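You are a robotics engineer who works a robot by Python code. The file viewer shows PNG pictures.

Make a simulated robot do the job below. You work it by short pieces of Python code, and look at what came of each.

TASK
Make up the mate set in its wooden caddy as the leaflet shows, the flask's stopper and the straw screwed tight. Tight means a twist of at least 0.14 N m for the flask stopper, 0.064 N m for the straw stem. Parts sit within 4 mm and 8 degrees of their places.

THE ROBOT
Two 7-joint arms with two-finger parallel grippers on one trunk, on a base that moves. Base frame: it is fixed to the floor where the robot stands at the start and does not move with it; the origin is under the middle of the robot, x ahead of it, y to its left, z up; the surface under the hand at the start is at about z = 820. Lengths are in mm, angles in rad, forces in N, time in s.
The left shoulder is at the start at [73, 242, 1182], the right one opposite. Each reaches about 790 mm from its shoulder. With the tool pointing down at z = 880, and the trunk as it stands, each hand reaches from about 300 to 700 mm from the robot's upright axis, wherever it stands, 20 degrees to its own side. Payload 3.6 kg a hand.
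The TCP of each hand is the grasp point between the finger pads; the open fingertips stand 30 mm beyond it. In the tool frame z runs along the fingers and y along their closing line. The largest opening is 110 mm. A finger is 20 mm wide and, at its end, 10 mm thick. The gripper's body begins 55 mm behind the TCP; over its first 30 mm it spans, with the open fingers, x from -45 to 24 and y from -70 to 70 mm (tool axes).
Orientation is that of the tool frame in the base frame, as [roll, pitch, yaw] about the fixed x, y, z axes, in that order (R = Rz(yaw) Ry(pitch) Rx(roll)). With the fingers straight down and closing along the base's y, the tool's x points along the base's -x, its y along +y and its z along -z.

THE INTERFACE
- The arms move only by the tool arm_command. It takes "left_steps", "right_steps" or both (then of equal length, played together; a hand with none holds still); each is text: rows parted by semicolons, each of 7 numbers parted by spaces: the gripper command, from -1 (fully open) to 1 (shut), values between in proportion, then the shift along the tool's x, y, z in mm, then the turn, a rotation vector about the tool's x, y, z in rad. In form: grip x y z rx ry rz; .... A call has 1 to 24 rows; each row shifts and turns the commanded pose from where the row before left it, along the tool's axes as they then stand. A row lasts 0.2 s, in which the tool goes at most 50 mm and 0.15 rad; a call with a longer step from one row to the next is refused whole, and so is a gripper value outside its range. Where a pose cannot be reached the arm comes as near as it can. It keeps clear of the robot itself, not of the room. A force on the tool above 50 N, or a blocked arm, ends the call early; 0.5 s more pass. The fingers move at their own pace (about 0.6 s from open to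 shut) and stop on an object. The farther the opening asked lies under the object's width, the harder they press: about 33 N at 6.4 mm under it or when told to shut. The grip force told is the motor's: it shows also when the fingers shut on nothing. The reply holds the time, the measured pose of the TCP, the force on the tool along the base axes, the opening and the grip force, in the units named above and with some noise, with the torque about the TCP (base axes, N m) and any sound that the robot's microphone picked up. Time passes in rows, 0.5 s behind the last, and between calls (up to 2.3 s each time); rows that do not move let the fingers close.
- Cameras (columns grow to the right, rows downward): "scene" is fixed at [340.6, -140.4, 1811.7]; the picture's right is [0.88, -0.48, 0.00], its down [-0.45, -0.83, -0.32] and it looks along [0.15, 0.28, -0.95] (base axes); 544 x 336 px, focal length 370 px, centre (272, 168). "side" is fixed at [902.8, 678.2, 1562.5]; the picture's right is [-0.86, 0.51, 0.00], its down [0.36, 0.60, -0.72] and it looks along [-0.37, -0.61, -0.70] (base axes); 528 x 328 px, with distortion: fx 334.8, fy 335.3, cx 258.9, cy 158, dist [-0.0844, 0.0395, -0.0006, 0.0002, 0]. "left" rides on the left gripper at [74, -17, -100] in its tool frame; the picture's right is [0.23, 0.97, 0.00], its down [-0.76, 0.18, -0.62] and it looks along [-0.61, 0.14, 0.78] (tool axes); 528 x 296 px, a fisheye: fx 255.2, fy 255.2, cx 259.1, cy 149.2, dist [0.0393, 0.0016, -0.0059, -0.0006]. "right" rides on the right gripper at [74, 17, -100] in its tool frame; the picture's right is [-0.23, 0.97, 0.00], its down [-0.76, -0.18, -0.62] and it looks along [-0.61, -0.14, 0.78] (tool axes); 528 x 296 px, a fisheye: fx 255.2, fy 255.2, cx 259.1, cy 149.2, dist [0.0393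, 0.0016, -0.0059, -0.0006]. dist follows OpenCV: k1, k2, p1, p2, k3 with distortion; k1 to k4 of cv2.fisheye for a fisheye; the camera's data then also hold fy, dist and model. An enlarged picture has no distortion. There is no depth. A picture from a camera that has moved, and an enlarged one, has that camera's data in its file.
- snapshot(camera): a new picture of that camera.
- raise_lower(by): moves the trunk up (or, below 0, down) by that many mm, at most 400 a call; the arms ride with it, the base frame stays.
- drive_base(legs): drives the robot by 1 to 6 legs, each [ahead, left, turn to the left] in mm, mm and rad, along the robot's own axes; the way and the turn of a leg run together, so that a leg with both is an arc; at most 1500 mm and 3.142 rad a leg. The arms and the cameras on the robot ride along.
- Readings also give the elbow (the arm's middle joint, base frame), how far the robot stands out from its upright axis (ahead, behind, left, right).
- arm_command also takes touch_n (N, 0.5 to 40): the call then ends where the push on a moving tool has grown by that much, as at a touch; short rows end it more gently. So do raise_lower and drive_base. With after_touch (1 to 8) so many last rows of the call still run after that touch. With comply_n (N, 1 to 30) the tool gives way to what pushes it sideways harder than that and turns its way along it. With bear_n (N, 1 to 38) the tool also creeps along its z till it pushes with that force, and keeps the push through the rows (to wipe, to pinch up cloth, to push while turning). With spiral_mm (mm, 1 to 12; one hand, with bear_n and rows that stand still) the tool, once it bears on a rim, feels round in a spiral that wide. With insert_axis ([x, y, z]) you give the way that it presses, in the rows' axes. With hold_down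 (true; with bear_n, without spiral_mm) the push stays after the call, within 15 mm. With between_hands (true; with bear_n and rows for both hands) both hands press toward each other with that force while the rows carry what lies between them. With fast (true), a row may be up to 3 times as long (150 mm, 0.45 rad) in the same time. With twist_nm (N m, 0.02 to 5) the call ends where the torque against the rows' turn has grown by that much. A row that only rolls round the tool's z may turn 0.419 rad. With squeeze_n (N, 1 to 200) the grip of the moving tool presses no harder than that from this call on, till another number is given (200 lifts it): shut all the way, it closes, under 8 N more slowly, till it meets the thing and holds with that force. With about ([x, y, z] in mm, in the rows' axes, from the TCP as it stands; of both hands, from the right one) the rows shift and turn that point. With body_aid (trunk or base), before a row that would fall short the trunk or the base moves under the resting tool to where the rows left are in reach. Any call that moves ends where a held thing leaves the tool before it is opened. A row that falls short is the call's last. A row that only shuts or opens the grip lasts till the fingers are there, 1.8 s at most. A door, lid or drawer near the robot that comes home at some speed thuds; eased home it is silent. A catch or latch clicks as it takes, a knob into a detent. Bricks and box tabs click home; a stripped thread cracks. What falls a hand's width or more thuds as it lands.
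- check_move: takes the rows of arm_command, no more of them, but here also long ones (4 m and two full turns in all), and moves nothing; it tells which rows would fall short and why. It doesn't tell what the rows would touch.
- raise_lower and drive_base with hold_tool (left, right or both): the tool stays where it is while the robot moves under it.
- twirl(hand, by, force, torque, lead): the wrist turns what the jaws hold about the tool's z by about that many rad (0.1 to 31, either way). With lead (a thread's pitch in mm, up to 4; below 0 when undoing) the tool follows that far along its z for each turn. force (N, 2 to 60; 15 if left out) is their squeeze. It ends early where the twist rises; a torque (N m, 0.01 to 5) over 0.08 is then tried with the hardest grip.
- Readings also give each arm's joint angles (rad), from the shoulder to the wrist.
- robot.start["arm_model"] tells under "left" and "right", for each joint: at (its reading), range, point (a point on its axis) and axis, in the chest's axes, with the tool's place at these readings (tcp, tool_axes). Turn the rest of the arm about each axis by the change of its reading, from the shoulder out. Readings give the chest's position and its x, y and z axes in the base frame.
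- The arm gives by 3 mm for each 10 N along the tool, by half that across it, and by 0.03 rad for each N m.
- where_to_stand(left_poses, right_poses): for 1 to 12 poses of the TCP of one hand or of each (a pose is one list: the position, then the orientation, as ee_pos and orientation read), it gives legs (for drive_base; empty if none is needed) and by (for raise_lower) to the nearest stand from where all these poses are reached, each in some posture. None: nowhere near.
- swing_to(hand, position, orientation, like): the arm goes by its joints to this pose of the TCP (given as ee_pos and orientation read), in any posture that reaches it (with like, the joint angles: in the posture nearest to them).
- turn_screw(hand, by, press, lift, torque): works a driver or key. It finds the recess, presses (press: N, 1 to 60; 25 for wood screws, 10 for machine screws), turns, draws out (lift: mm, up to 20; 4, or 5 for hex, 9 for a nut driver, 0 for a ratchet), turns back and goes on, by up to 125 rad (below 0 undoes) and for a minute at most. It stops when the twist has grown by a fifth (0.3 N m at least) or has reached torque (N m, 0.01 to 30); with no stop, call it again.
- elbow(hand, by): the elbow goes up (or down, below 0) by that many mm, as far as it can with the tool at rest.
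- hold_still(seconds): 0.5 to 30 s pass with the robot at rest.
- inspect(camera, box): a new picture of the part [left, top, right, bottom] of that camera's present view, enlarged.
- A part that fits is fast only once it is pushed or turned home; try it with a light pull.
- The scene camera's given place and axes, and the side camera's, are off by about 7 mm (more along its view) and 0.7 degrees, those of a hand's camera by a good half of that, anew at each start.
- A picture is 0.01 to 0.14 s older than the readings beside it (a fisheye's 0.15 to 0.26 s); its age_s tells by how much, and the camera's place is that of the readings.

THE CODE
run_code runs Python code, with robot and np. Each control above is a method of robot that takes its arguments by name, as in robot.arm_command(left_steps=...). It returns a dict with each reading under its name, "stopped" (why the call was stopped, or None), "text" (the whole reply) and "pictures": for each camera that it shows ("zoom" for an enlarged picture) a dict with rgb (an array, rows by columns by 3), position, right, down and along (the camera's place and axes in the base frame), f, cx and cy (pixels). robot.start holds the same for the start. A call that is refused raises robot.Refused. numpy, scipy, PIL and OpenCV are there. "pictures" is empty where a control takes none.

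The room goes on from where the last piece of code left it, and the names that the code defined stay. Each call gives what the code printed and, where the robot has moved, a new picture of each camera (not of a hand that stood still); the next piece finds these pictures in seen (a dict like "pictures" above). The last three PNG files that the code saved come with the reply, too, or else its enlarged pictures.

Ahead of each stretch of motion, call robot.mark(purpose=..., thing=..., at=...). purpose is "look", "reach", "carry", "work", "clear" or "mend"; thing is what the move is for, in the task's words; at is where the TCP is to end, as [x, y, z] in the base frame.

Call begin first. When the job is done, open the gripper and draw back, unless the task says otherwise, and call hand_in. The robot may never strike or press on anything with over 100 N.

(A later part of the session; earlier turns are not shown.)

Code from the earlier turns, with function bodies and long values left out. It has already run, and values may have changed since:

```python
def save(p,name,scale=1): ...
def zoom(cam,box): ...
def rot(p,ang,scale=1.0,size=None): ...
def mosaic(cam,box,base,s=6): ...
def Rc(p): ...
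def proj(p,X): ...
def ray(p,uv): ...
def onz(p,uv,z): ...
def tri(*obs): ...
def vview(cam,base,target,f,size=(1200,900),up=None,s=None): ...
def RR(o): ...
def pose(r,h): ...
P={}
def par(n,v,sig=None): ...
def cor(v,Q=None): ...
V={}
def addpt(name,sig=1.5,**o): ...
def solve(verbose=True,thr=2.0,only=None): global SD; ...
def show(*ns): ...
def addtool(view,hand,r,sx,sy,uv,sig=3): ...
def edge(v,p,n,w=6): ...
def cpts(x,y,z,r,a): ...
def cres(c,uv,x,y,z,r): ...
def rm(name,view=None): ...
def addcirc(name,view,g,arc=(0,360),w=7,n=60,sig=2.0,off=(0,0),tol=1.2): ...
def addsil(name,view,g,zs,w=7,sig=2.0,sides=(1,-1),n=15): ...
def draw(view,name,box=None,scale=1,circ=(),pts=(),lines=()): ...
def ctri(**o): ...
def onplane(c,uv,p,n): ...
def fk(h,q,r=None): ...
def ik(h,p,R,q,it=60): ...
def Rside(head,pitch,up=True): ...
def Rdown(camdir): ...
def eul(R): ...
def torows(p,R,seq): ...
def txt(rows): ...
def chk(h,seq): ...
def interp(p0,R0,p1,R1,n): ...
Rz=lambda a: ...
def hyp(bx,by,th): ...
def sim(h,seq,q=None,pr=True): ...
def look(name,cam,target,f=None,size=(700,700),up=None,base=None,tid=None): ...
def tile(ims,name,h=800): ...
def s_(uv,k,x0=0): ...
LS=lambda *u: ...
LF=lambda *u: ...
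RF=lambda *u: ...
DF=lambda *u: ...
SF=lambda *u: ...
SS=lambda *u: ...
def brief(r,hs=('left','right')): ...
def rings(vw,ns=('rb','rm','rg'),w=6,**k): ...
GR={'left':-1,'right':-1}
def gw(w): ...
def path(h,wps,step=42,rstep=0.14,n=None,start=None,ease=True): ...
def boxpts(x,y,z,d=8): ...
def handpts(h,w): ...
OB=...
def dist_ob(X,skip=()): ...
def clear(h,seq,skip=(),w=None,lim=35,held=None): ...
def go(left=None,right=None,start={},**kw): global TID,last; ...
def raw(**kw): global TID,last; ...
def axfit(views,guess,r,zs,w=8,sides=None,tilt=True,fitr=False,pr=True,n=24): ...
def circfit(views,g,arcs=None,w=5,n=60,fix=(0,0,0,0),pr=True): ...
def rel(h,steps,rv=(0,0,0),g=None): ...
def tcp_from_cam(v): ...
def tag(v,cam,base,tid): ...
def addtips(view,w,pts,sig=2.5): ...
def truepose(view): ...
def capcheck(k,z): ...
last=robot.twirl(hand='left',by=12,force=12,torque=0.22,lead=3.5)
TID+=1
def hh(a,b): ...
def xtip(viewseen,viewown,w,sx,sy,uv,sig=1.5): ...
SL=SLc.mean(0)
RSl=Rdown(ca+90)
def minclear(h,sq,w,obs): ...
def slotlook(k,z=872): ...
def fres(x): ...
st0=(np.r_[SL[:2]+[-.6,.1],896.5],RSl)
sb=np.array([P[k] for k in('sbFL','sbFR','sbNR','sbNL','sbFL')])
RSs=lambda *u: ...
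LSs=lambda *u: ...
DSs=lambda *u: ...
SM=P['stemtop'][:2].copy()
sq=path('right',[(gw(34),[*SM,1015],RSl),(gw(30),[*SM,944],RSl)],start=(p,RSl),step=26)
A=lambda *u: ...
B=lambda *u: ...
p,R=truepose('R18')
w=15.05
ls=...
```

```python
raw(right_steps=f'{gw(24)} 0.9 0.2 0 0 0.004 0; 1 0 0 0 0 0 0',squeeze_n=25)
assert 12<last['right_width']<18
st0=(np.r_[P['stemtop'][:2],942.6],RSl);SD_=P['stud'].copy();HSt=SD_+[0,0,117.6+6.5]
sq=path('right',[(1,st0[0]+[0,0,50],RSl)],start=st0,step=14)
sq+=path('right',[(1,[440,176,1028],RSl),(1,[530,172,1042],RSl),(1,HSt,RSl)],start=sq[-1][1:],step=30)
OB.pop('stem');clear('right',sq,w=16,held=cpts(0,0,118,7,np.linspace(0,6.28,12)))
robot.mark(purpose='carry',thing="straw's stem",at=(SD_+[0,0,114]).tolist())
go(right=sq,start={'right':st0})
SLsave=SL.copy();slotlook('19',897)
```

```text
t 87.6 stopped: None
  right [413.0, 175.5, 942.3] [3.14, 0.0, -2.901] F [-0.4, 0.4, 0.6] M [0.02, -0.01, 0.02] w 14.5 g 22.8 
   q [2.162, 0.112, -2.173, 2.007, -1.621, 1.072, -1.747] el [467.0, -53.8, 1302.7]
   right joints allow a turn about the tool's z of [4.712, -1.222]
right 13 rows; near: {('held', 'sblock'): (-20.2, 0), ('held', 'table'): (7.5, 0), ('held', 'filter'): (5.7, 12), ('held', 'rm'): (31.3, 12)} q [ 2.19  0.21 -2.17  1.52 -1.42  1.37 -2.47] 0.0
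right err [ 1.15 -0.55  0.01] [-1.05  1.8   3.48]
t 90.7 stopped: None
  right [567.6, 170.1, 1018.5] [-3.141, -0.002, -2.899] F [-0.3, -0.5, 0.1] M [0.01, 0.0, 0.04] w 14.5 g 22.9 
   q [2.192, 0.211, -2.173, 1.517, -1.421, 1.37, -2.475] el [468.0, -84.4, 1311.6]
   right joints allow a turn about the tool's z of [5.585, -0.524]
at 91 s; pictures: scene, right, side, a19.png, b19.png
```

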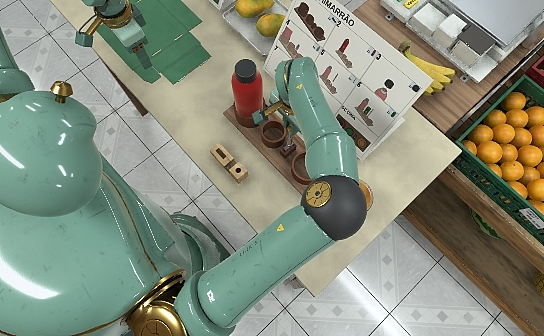

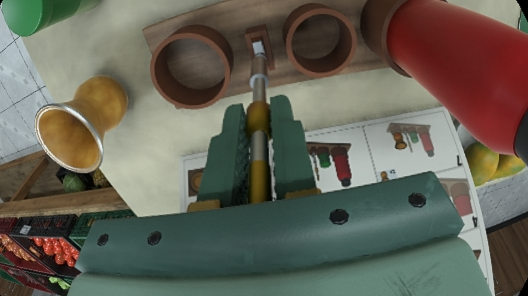

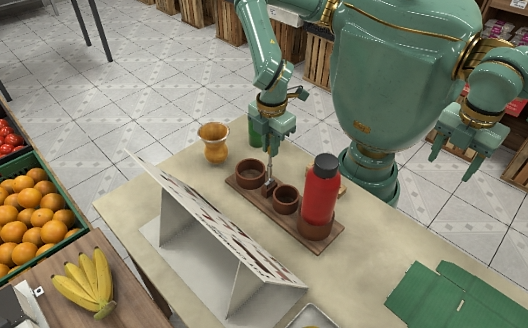

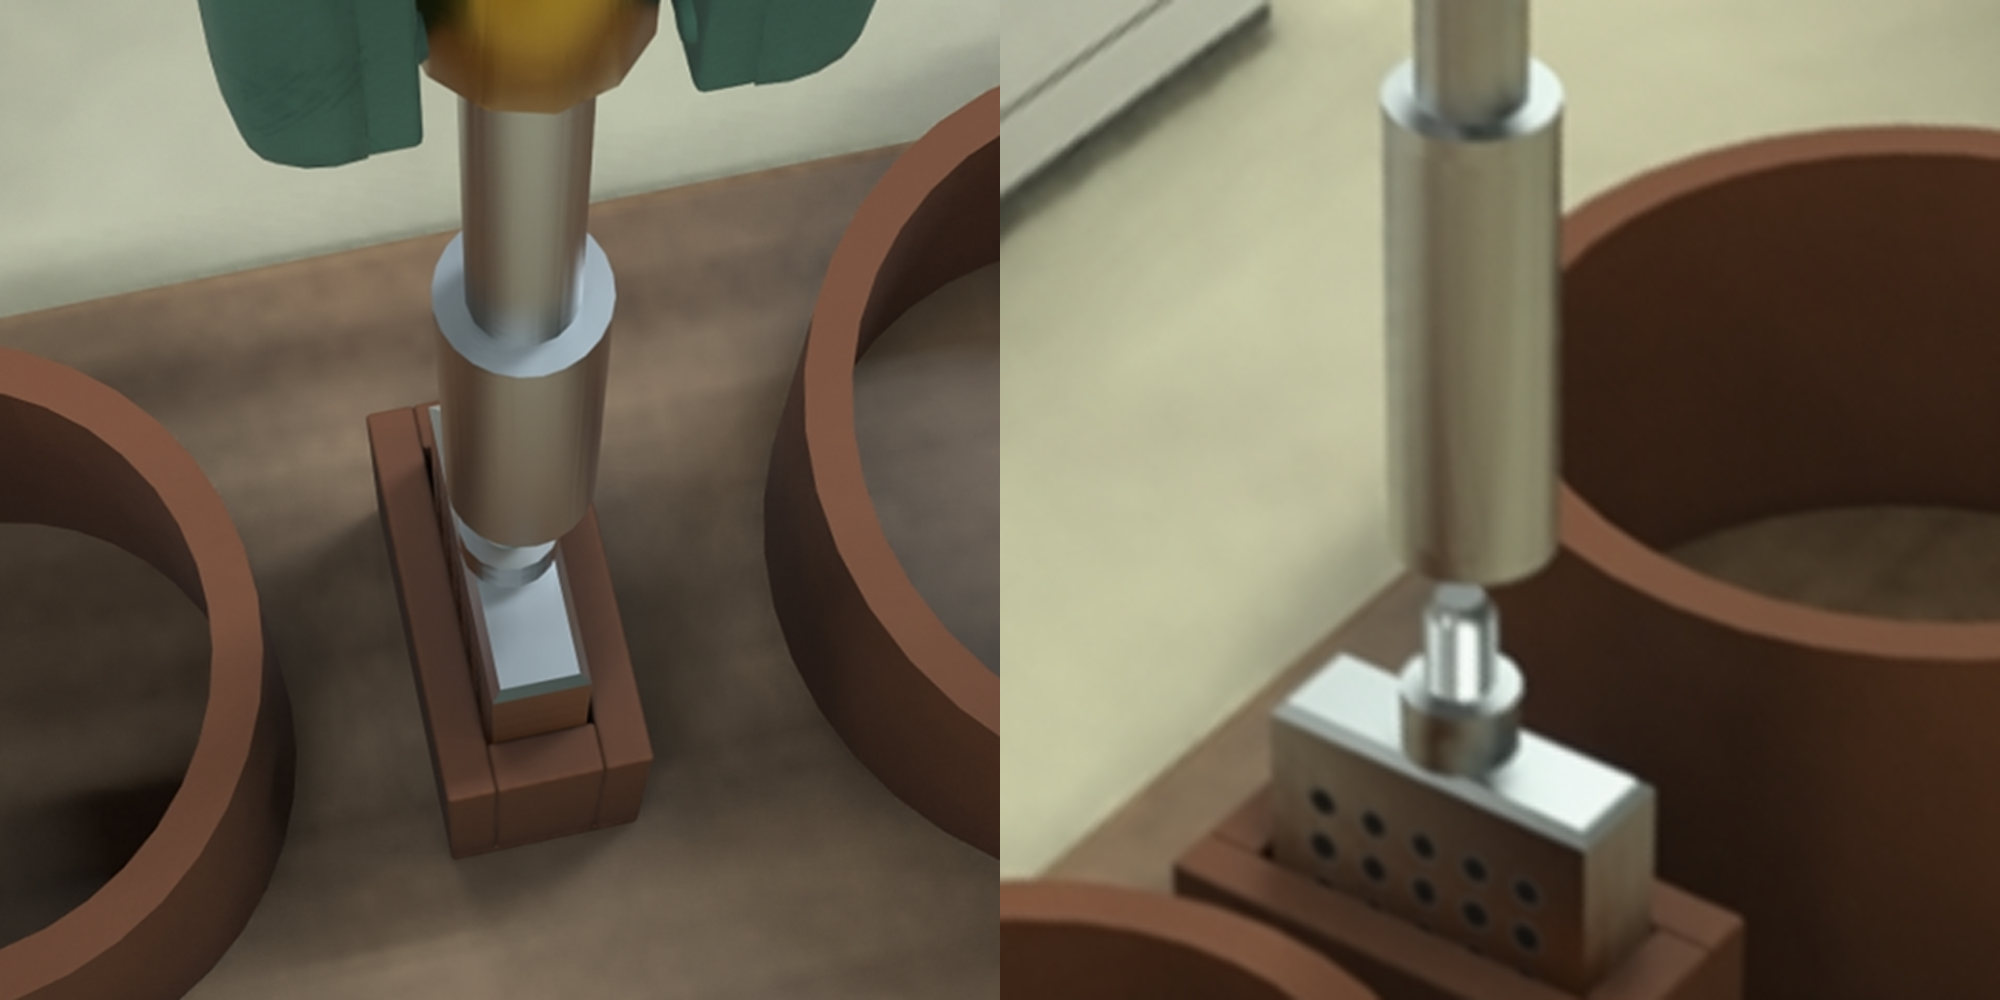

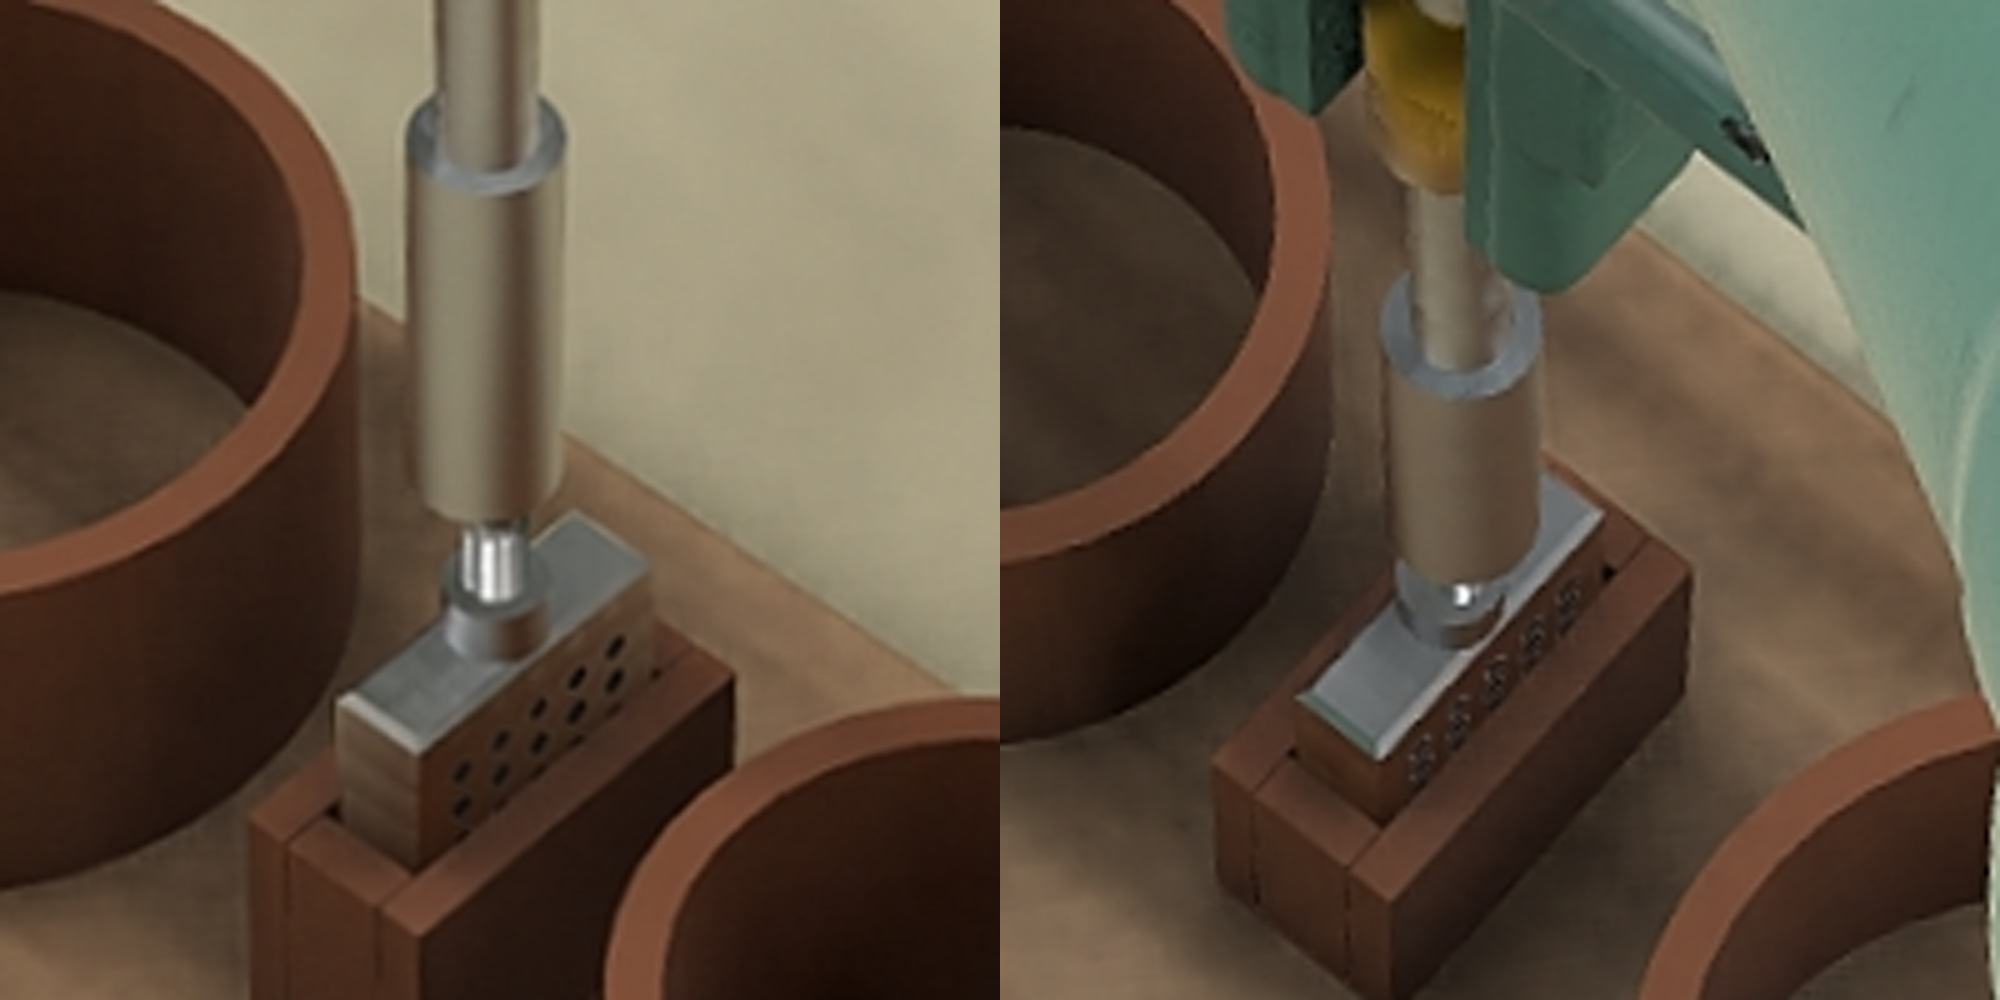

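```python
Am=np.array([V[k]['right'][:2] for k in('L19','D19','S19','R19')]);bm=np.array([1.0,-.7,1.15,1.25])
o=np.linalg.lstsq(Am,bm,rcond=None)[0];print(o,Am@o-bm)
sq=rel('right',[(-o[0],-o[1],-z) for z in(1.5,3,4.5,6,7.5,9,10.5,12,13.5,15,16.5)])
go(right=sq,touch_n=2.5)
slotlook('20',897)
```

```text
[ 0.14 -1.35] [-0.08 -0.17 -0.24  0.11]
right err [-1.16  0.75  3.9 ] [-0.72  2.91  1.  ]
t 93.3 stopped: stopped in row 11 (right hand): the force on the tool changed by as much as was asked; the commanded pose now lies on the row's line, as far along as the tool got
  right [566.3, 172.2, 1005.9] [-3.141, -0.005, -2.898] F [0.0, -0.1, -1.3] M [-0.03, -0.02, 0.01] w 14.5 g 22.8 
   q [2.168, 0.201, -2.176, 1.511, -1.431, 1.353, -2.459] el [473.1, -79.1, 1302.5]
   right joints allow a turn about the tool's z of [5.585, -0.524]
   stopped in row 11 (right hand) the force on the tool changed by as much as was asked; the commanded pose now lies on the row's line, as far along as the tool got
at 93 s; pictures: scene, right, side, a20.png, b20.png
```

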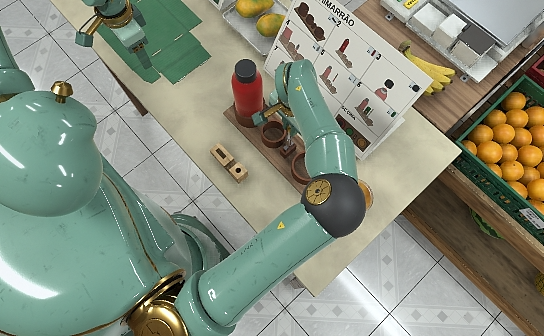

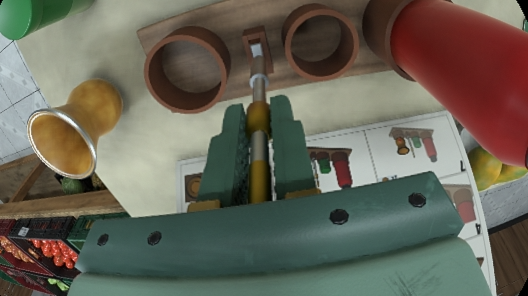

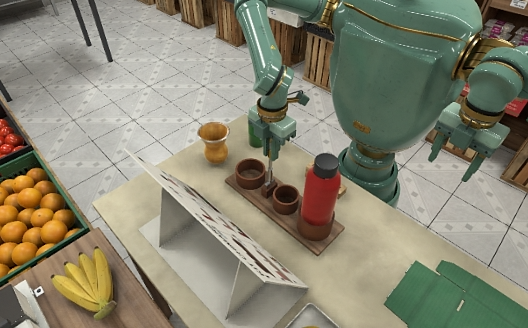

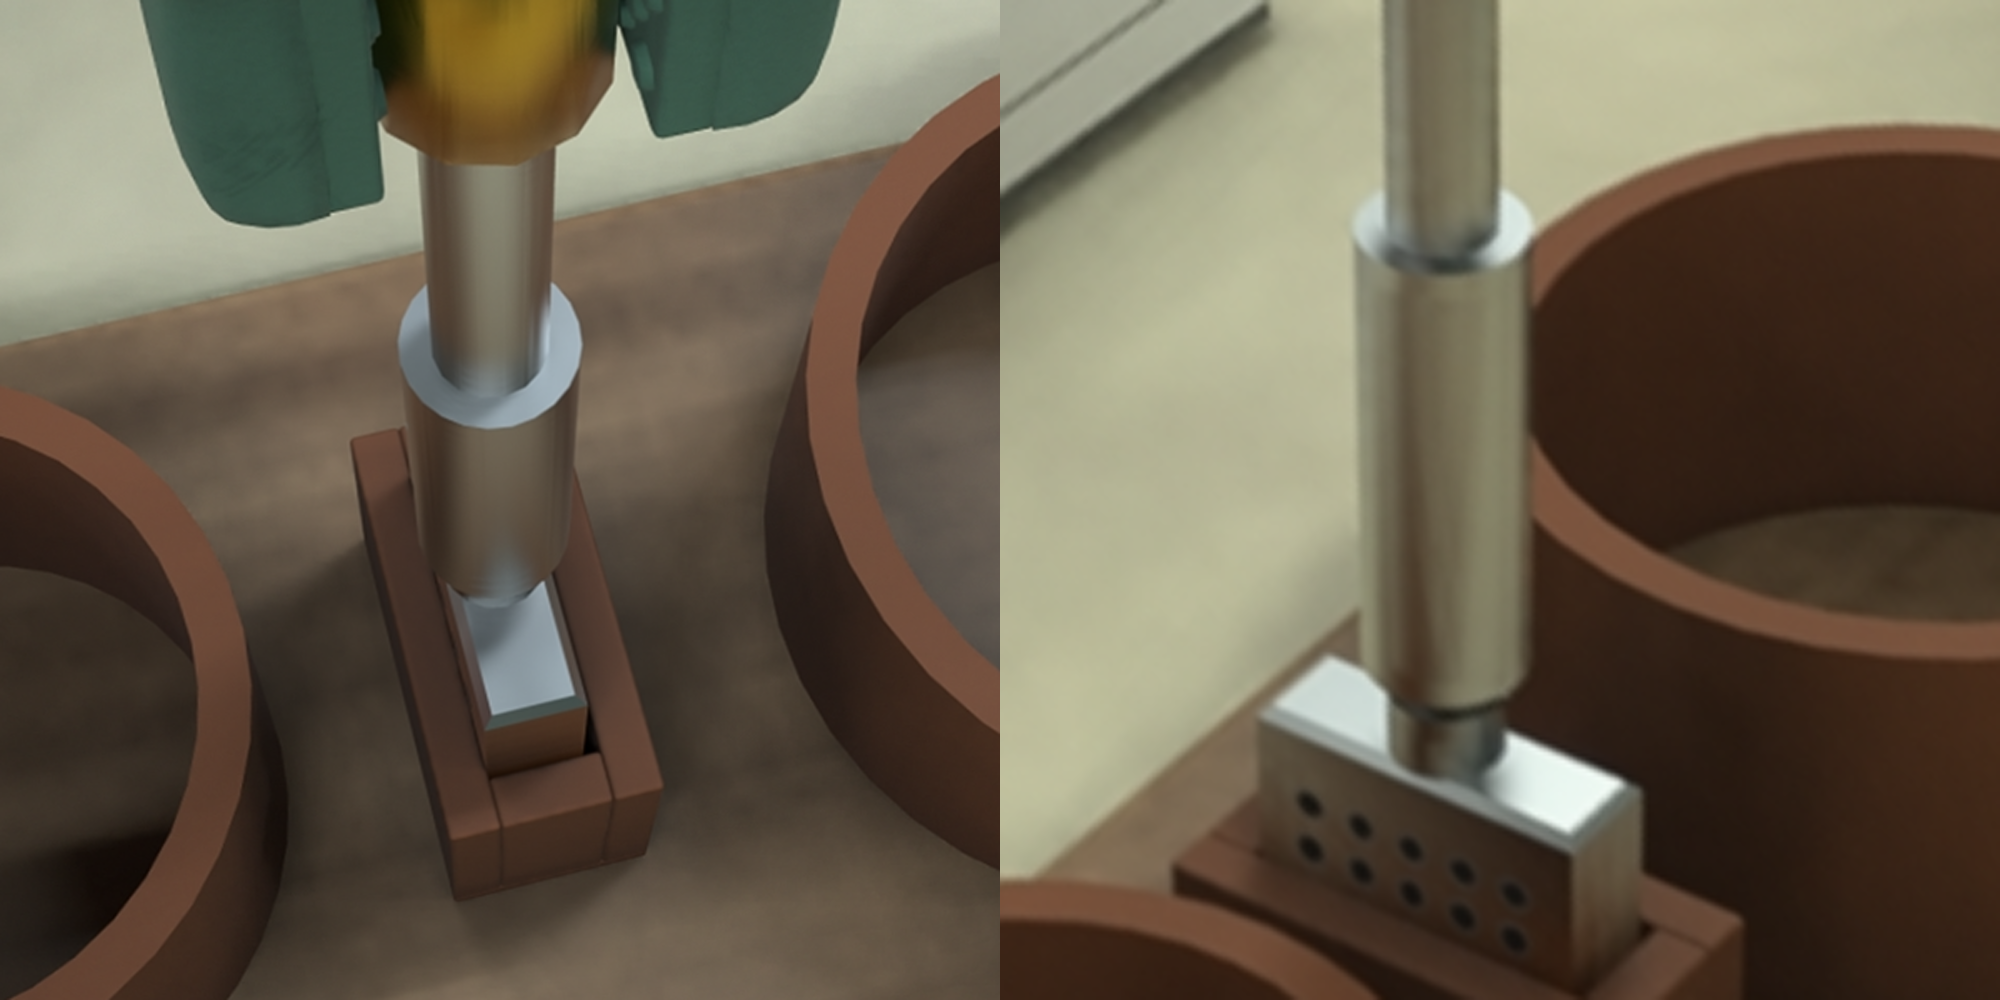

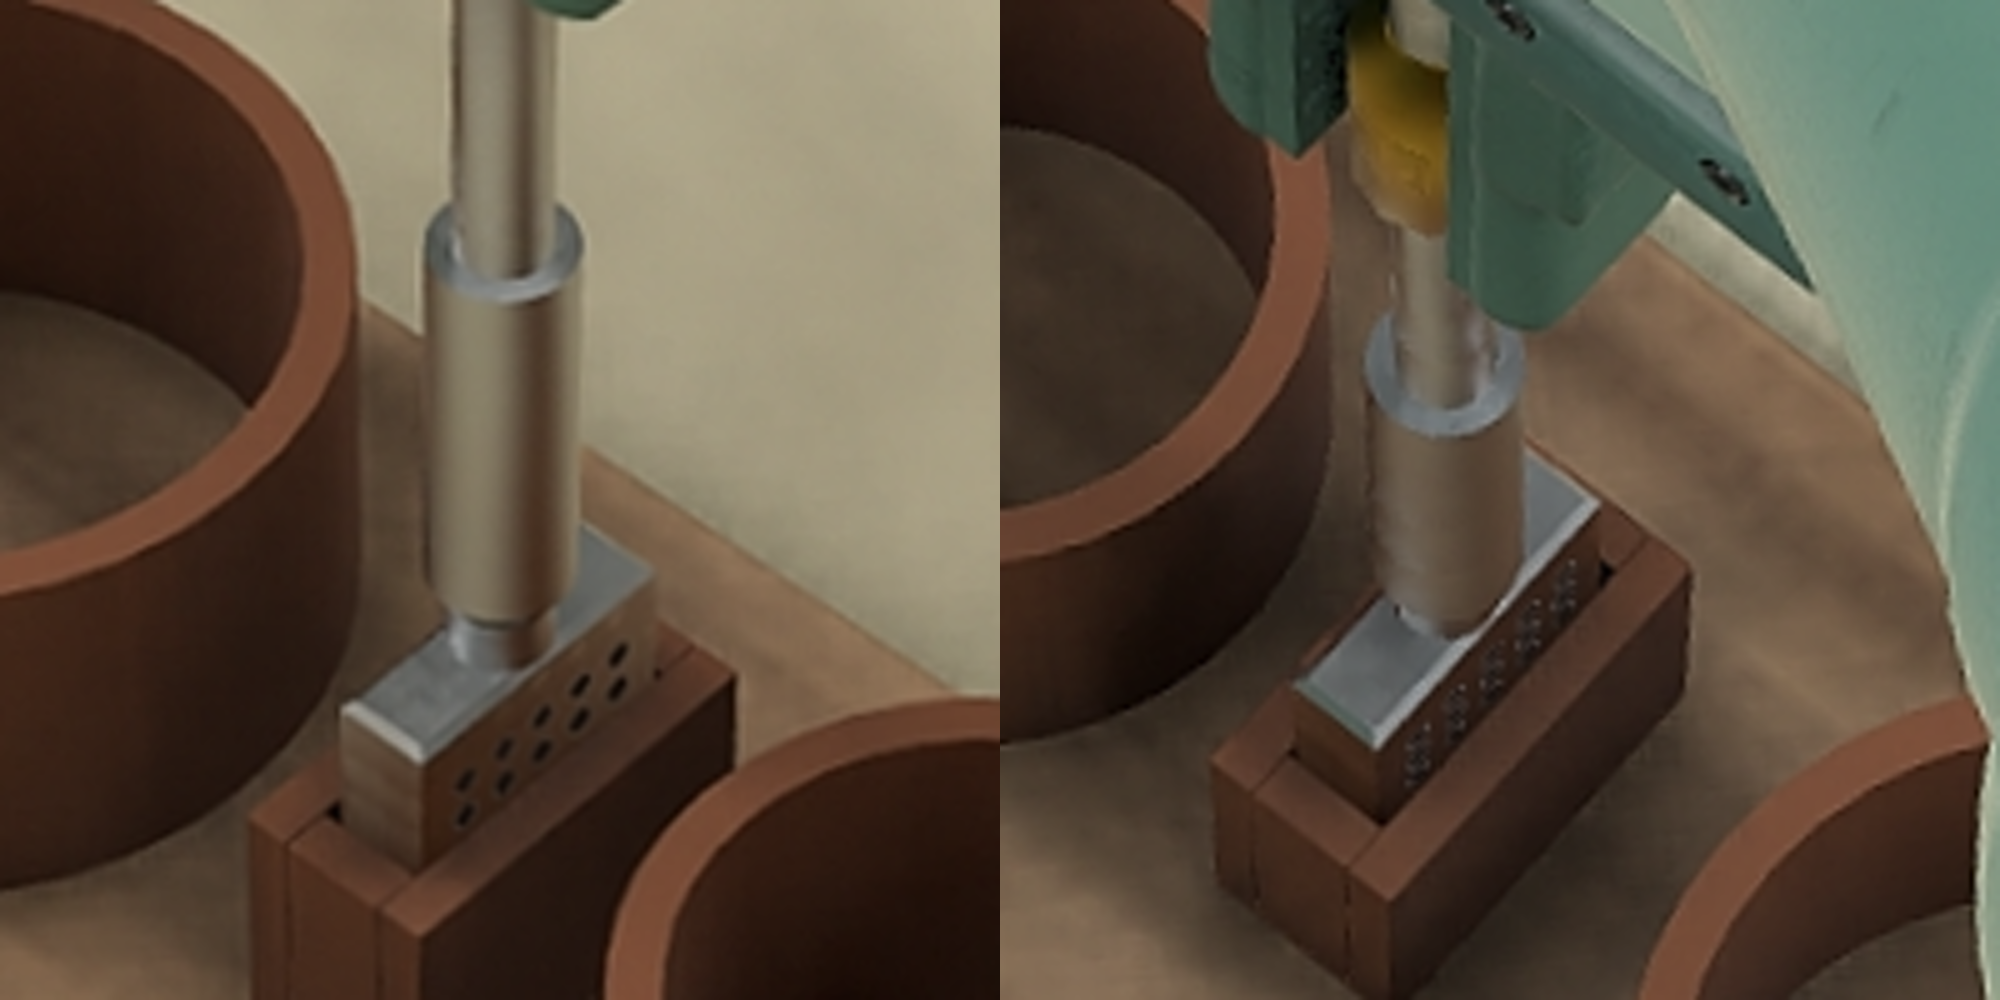

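```python
robot.mark(purpose='work',thing="straw's stem",at=[566.6,171,1003.5])
raw(right_steps='1 0 -0.7 0 0 0 0.1; '+'; '.join(['1 0 0 0 0 0 0.2']*18),bear_n=2,twist_nm=0.08,squeeze_n=15)
slotlook('21',897)
```

```text
t 97.7 stopped: None
  right [564.5, 172.1, 1005.3] [3.137, 0.0, -0.319] F [1.3, -0.3, 2.5] M [-0.08, -0.12, 0.05] w 14.8 g 16.8 
   q [2.251, 0.134, -2.309, 1.515, -1.251, 1.234, 1.22] el [459.0, -62.9, 1325.8]
   right joints allow a turn about the tool's z of [1.92, -4.189]
at 98 s; pictures: scene, right, side, a21.png, b21.png
```

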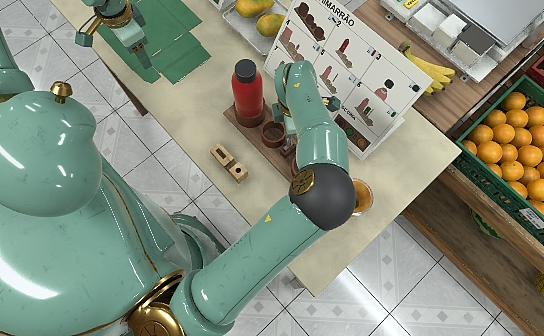

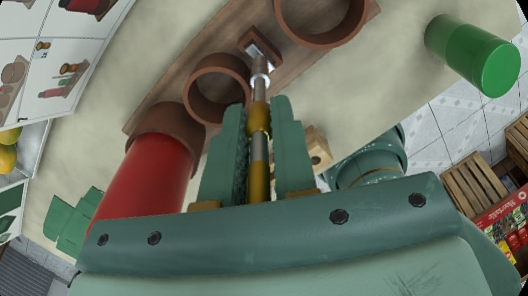

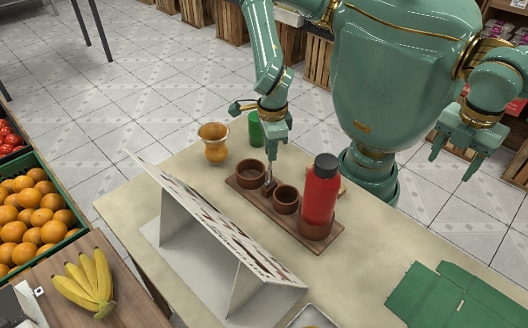

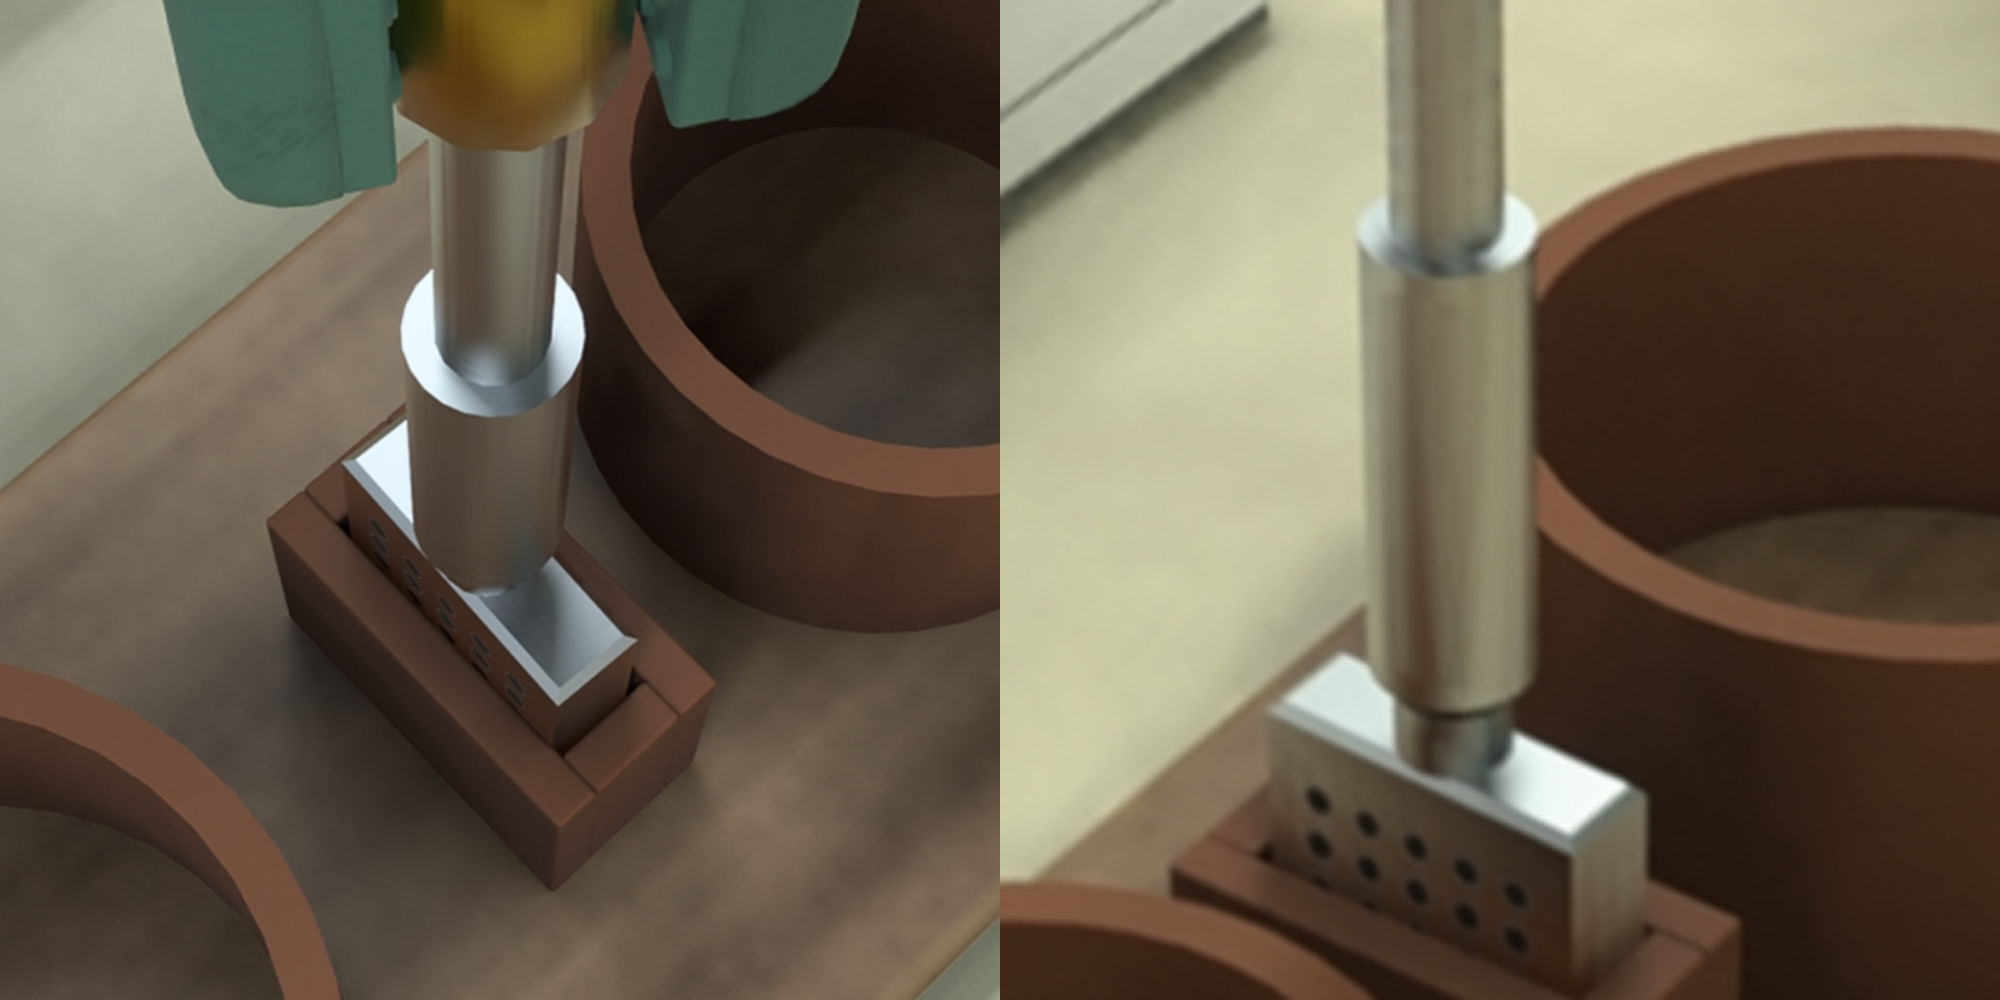

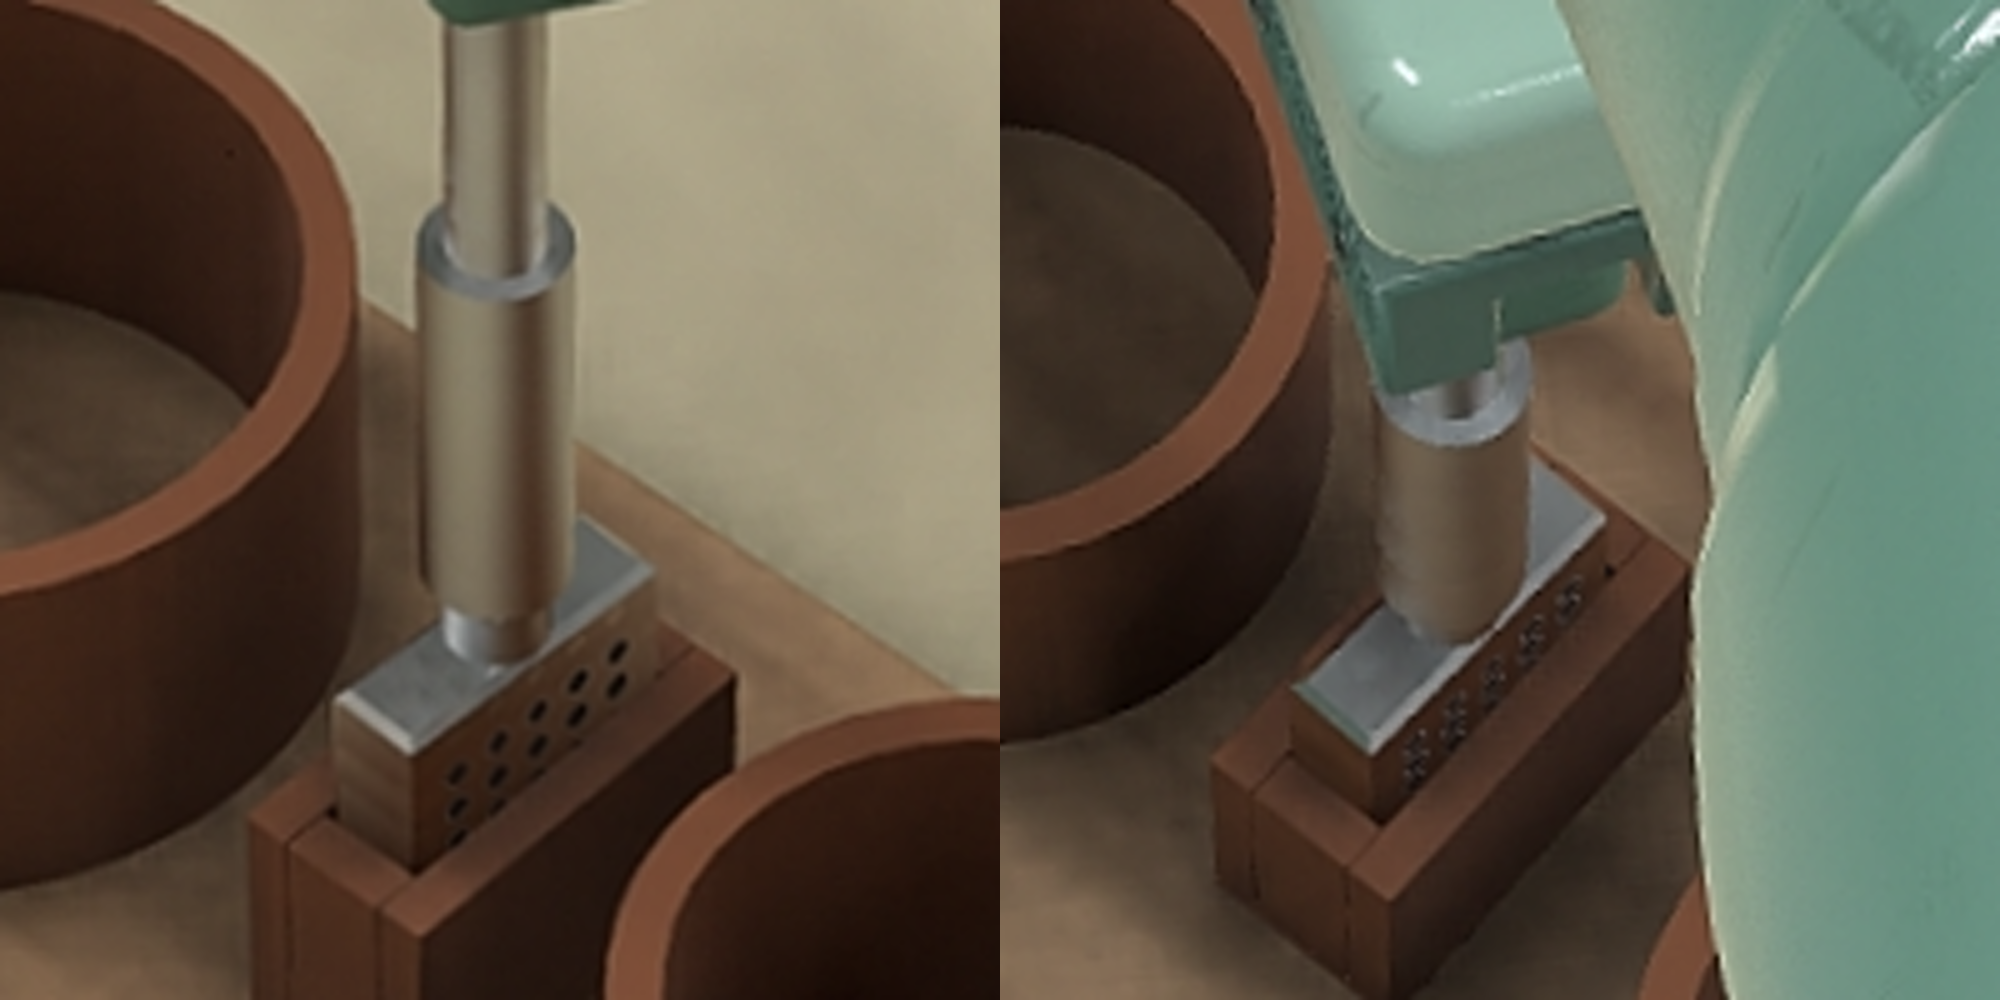

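```python
last=robot.twirl(hand='right',by=24,force=15,torque=0.10,lead=1.0);TID+=1;print(last['text'])
slotlook('22',897)
```

```text
t: 139.7
left_ee_pos: [320.2, 476.7, 1099.3]
left_orientation: [-3.139, 0.009, -2.968]
left_wrist_force: [0.0, -0.6, -0.1]
left_mean force: [0.11, -0.23, 0.39]
left_moment: [-0.03, 0.0, 0.01]
left_width: 65.0
left_grasp_force: 0.1
left_joint angles: [2.559, 1.216, -2.103, 2.297, 2.571, -1.937, 1.564]
left_elbow: [92.3, 654.6, 1274.0]
right_ee_pos: [563.2, 170.8, 1006.3]
right_orientation: [3.14, 0.001, 1.224]
right_wrist_force: [-0.2, -0.6, 0.2]
right_mean force: [0.32, -0.22, 0.47]
right_moment: [0.04, 0.0, -0.02]
right_width: 24.8
right_grasp_force: 0.0
right_joint angles: [2.073, 0.265, -2.026, 1.536, -1.63, 1.482, -0.272]
right_elbow: [482.8, -94.8, 1278.8]
trunk travel left (down, up): [-300.0, 463.0]
robot x, y, heading: [51.6, 101.8, 0.254]
stands out: [591.0, 304.0, 596.0, 370.0]
chest position: [106.6, 117.2, 1186.2]
chest axes: [[0.9584, 0.2438, -0.1482], [-0.2466, 0.9691, -0.0001], [0.1436, 0.0367, 0.989]]
fingers rolled: 15.202
strokes: 8
stopped: the twist at the wrist rose to the torque asked for
at 140 s; pictures: scene, right, side, a22.png, b22.png
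```

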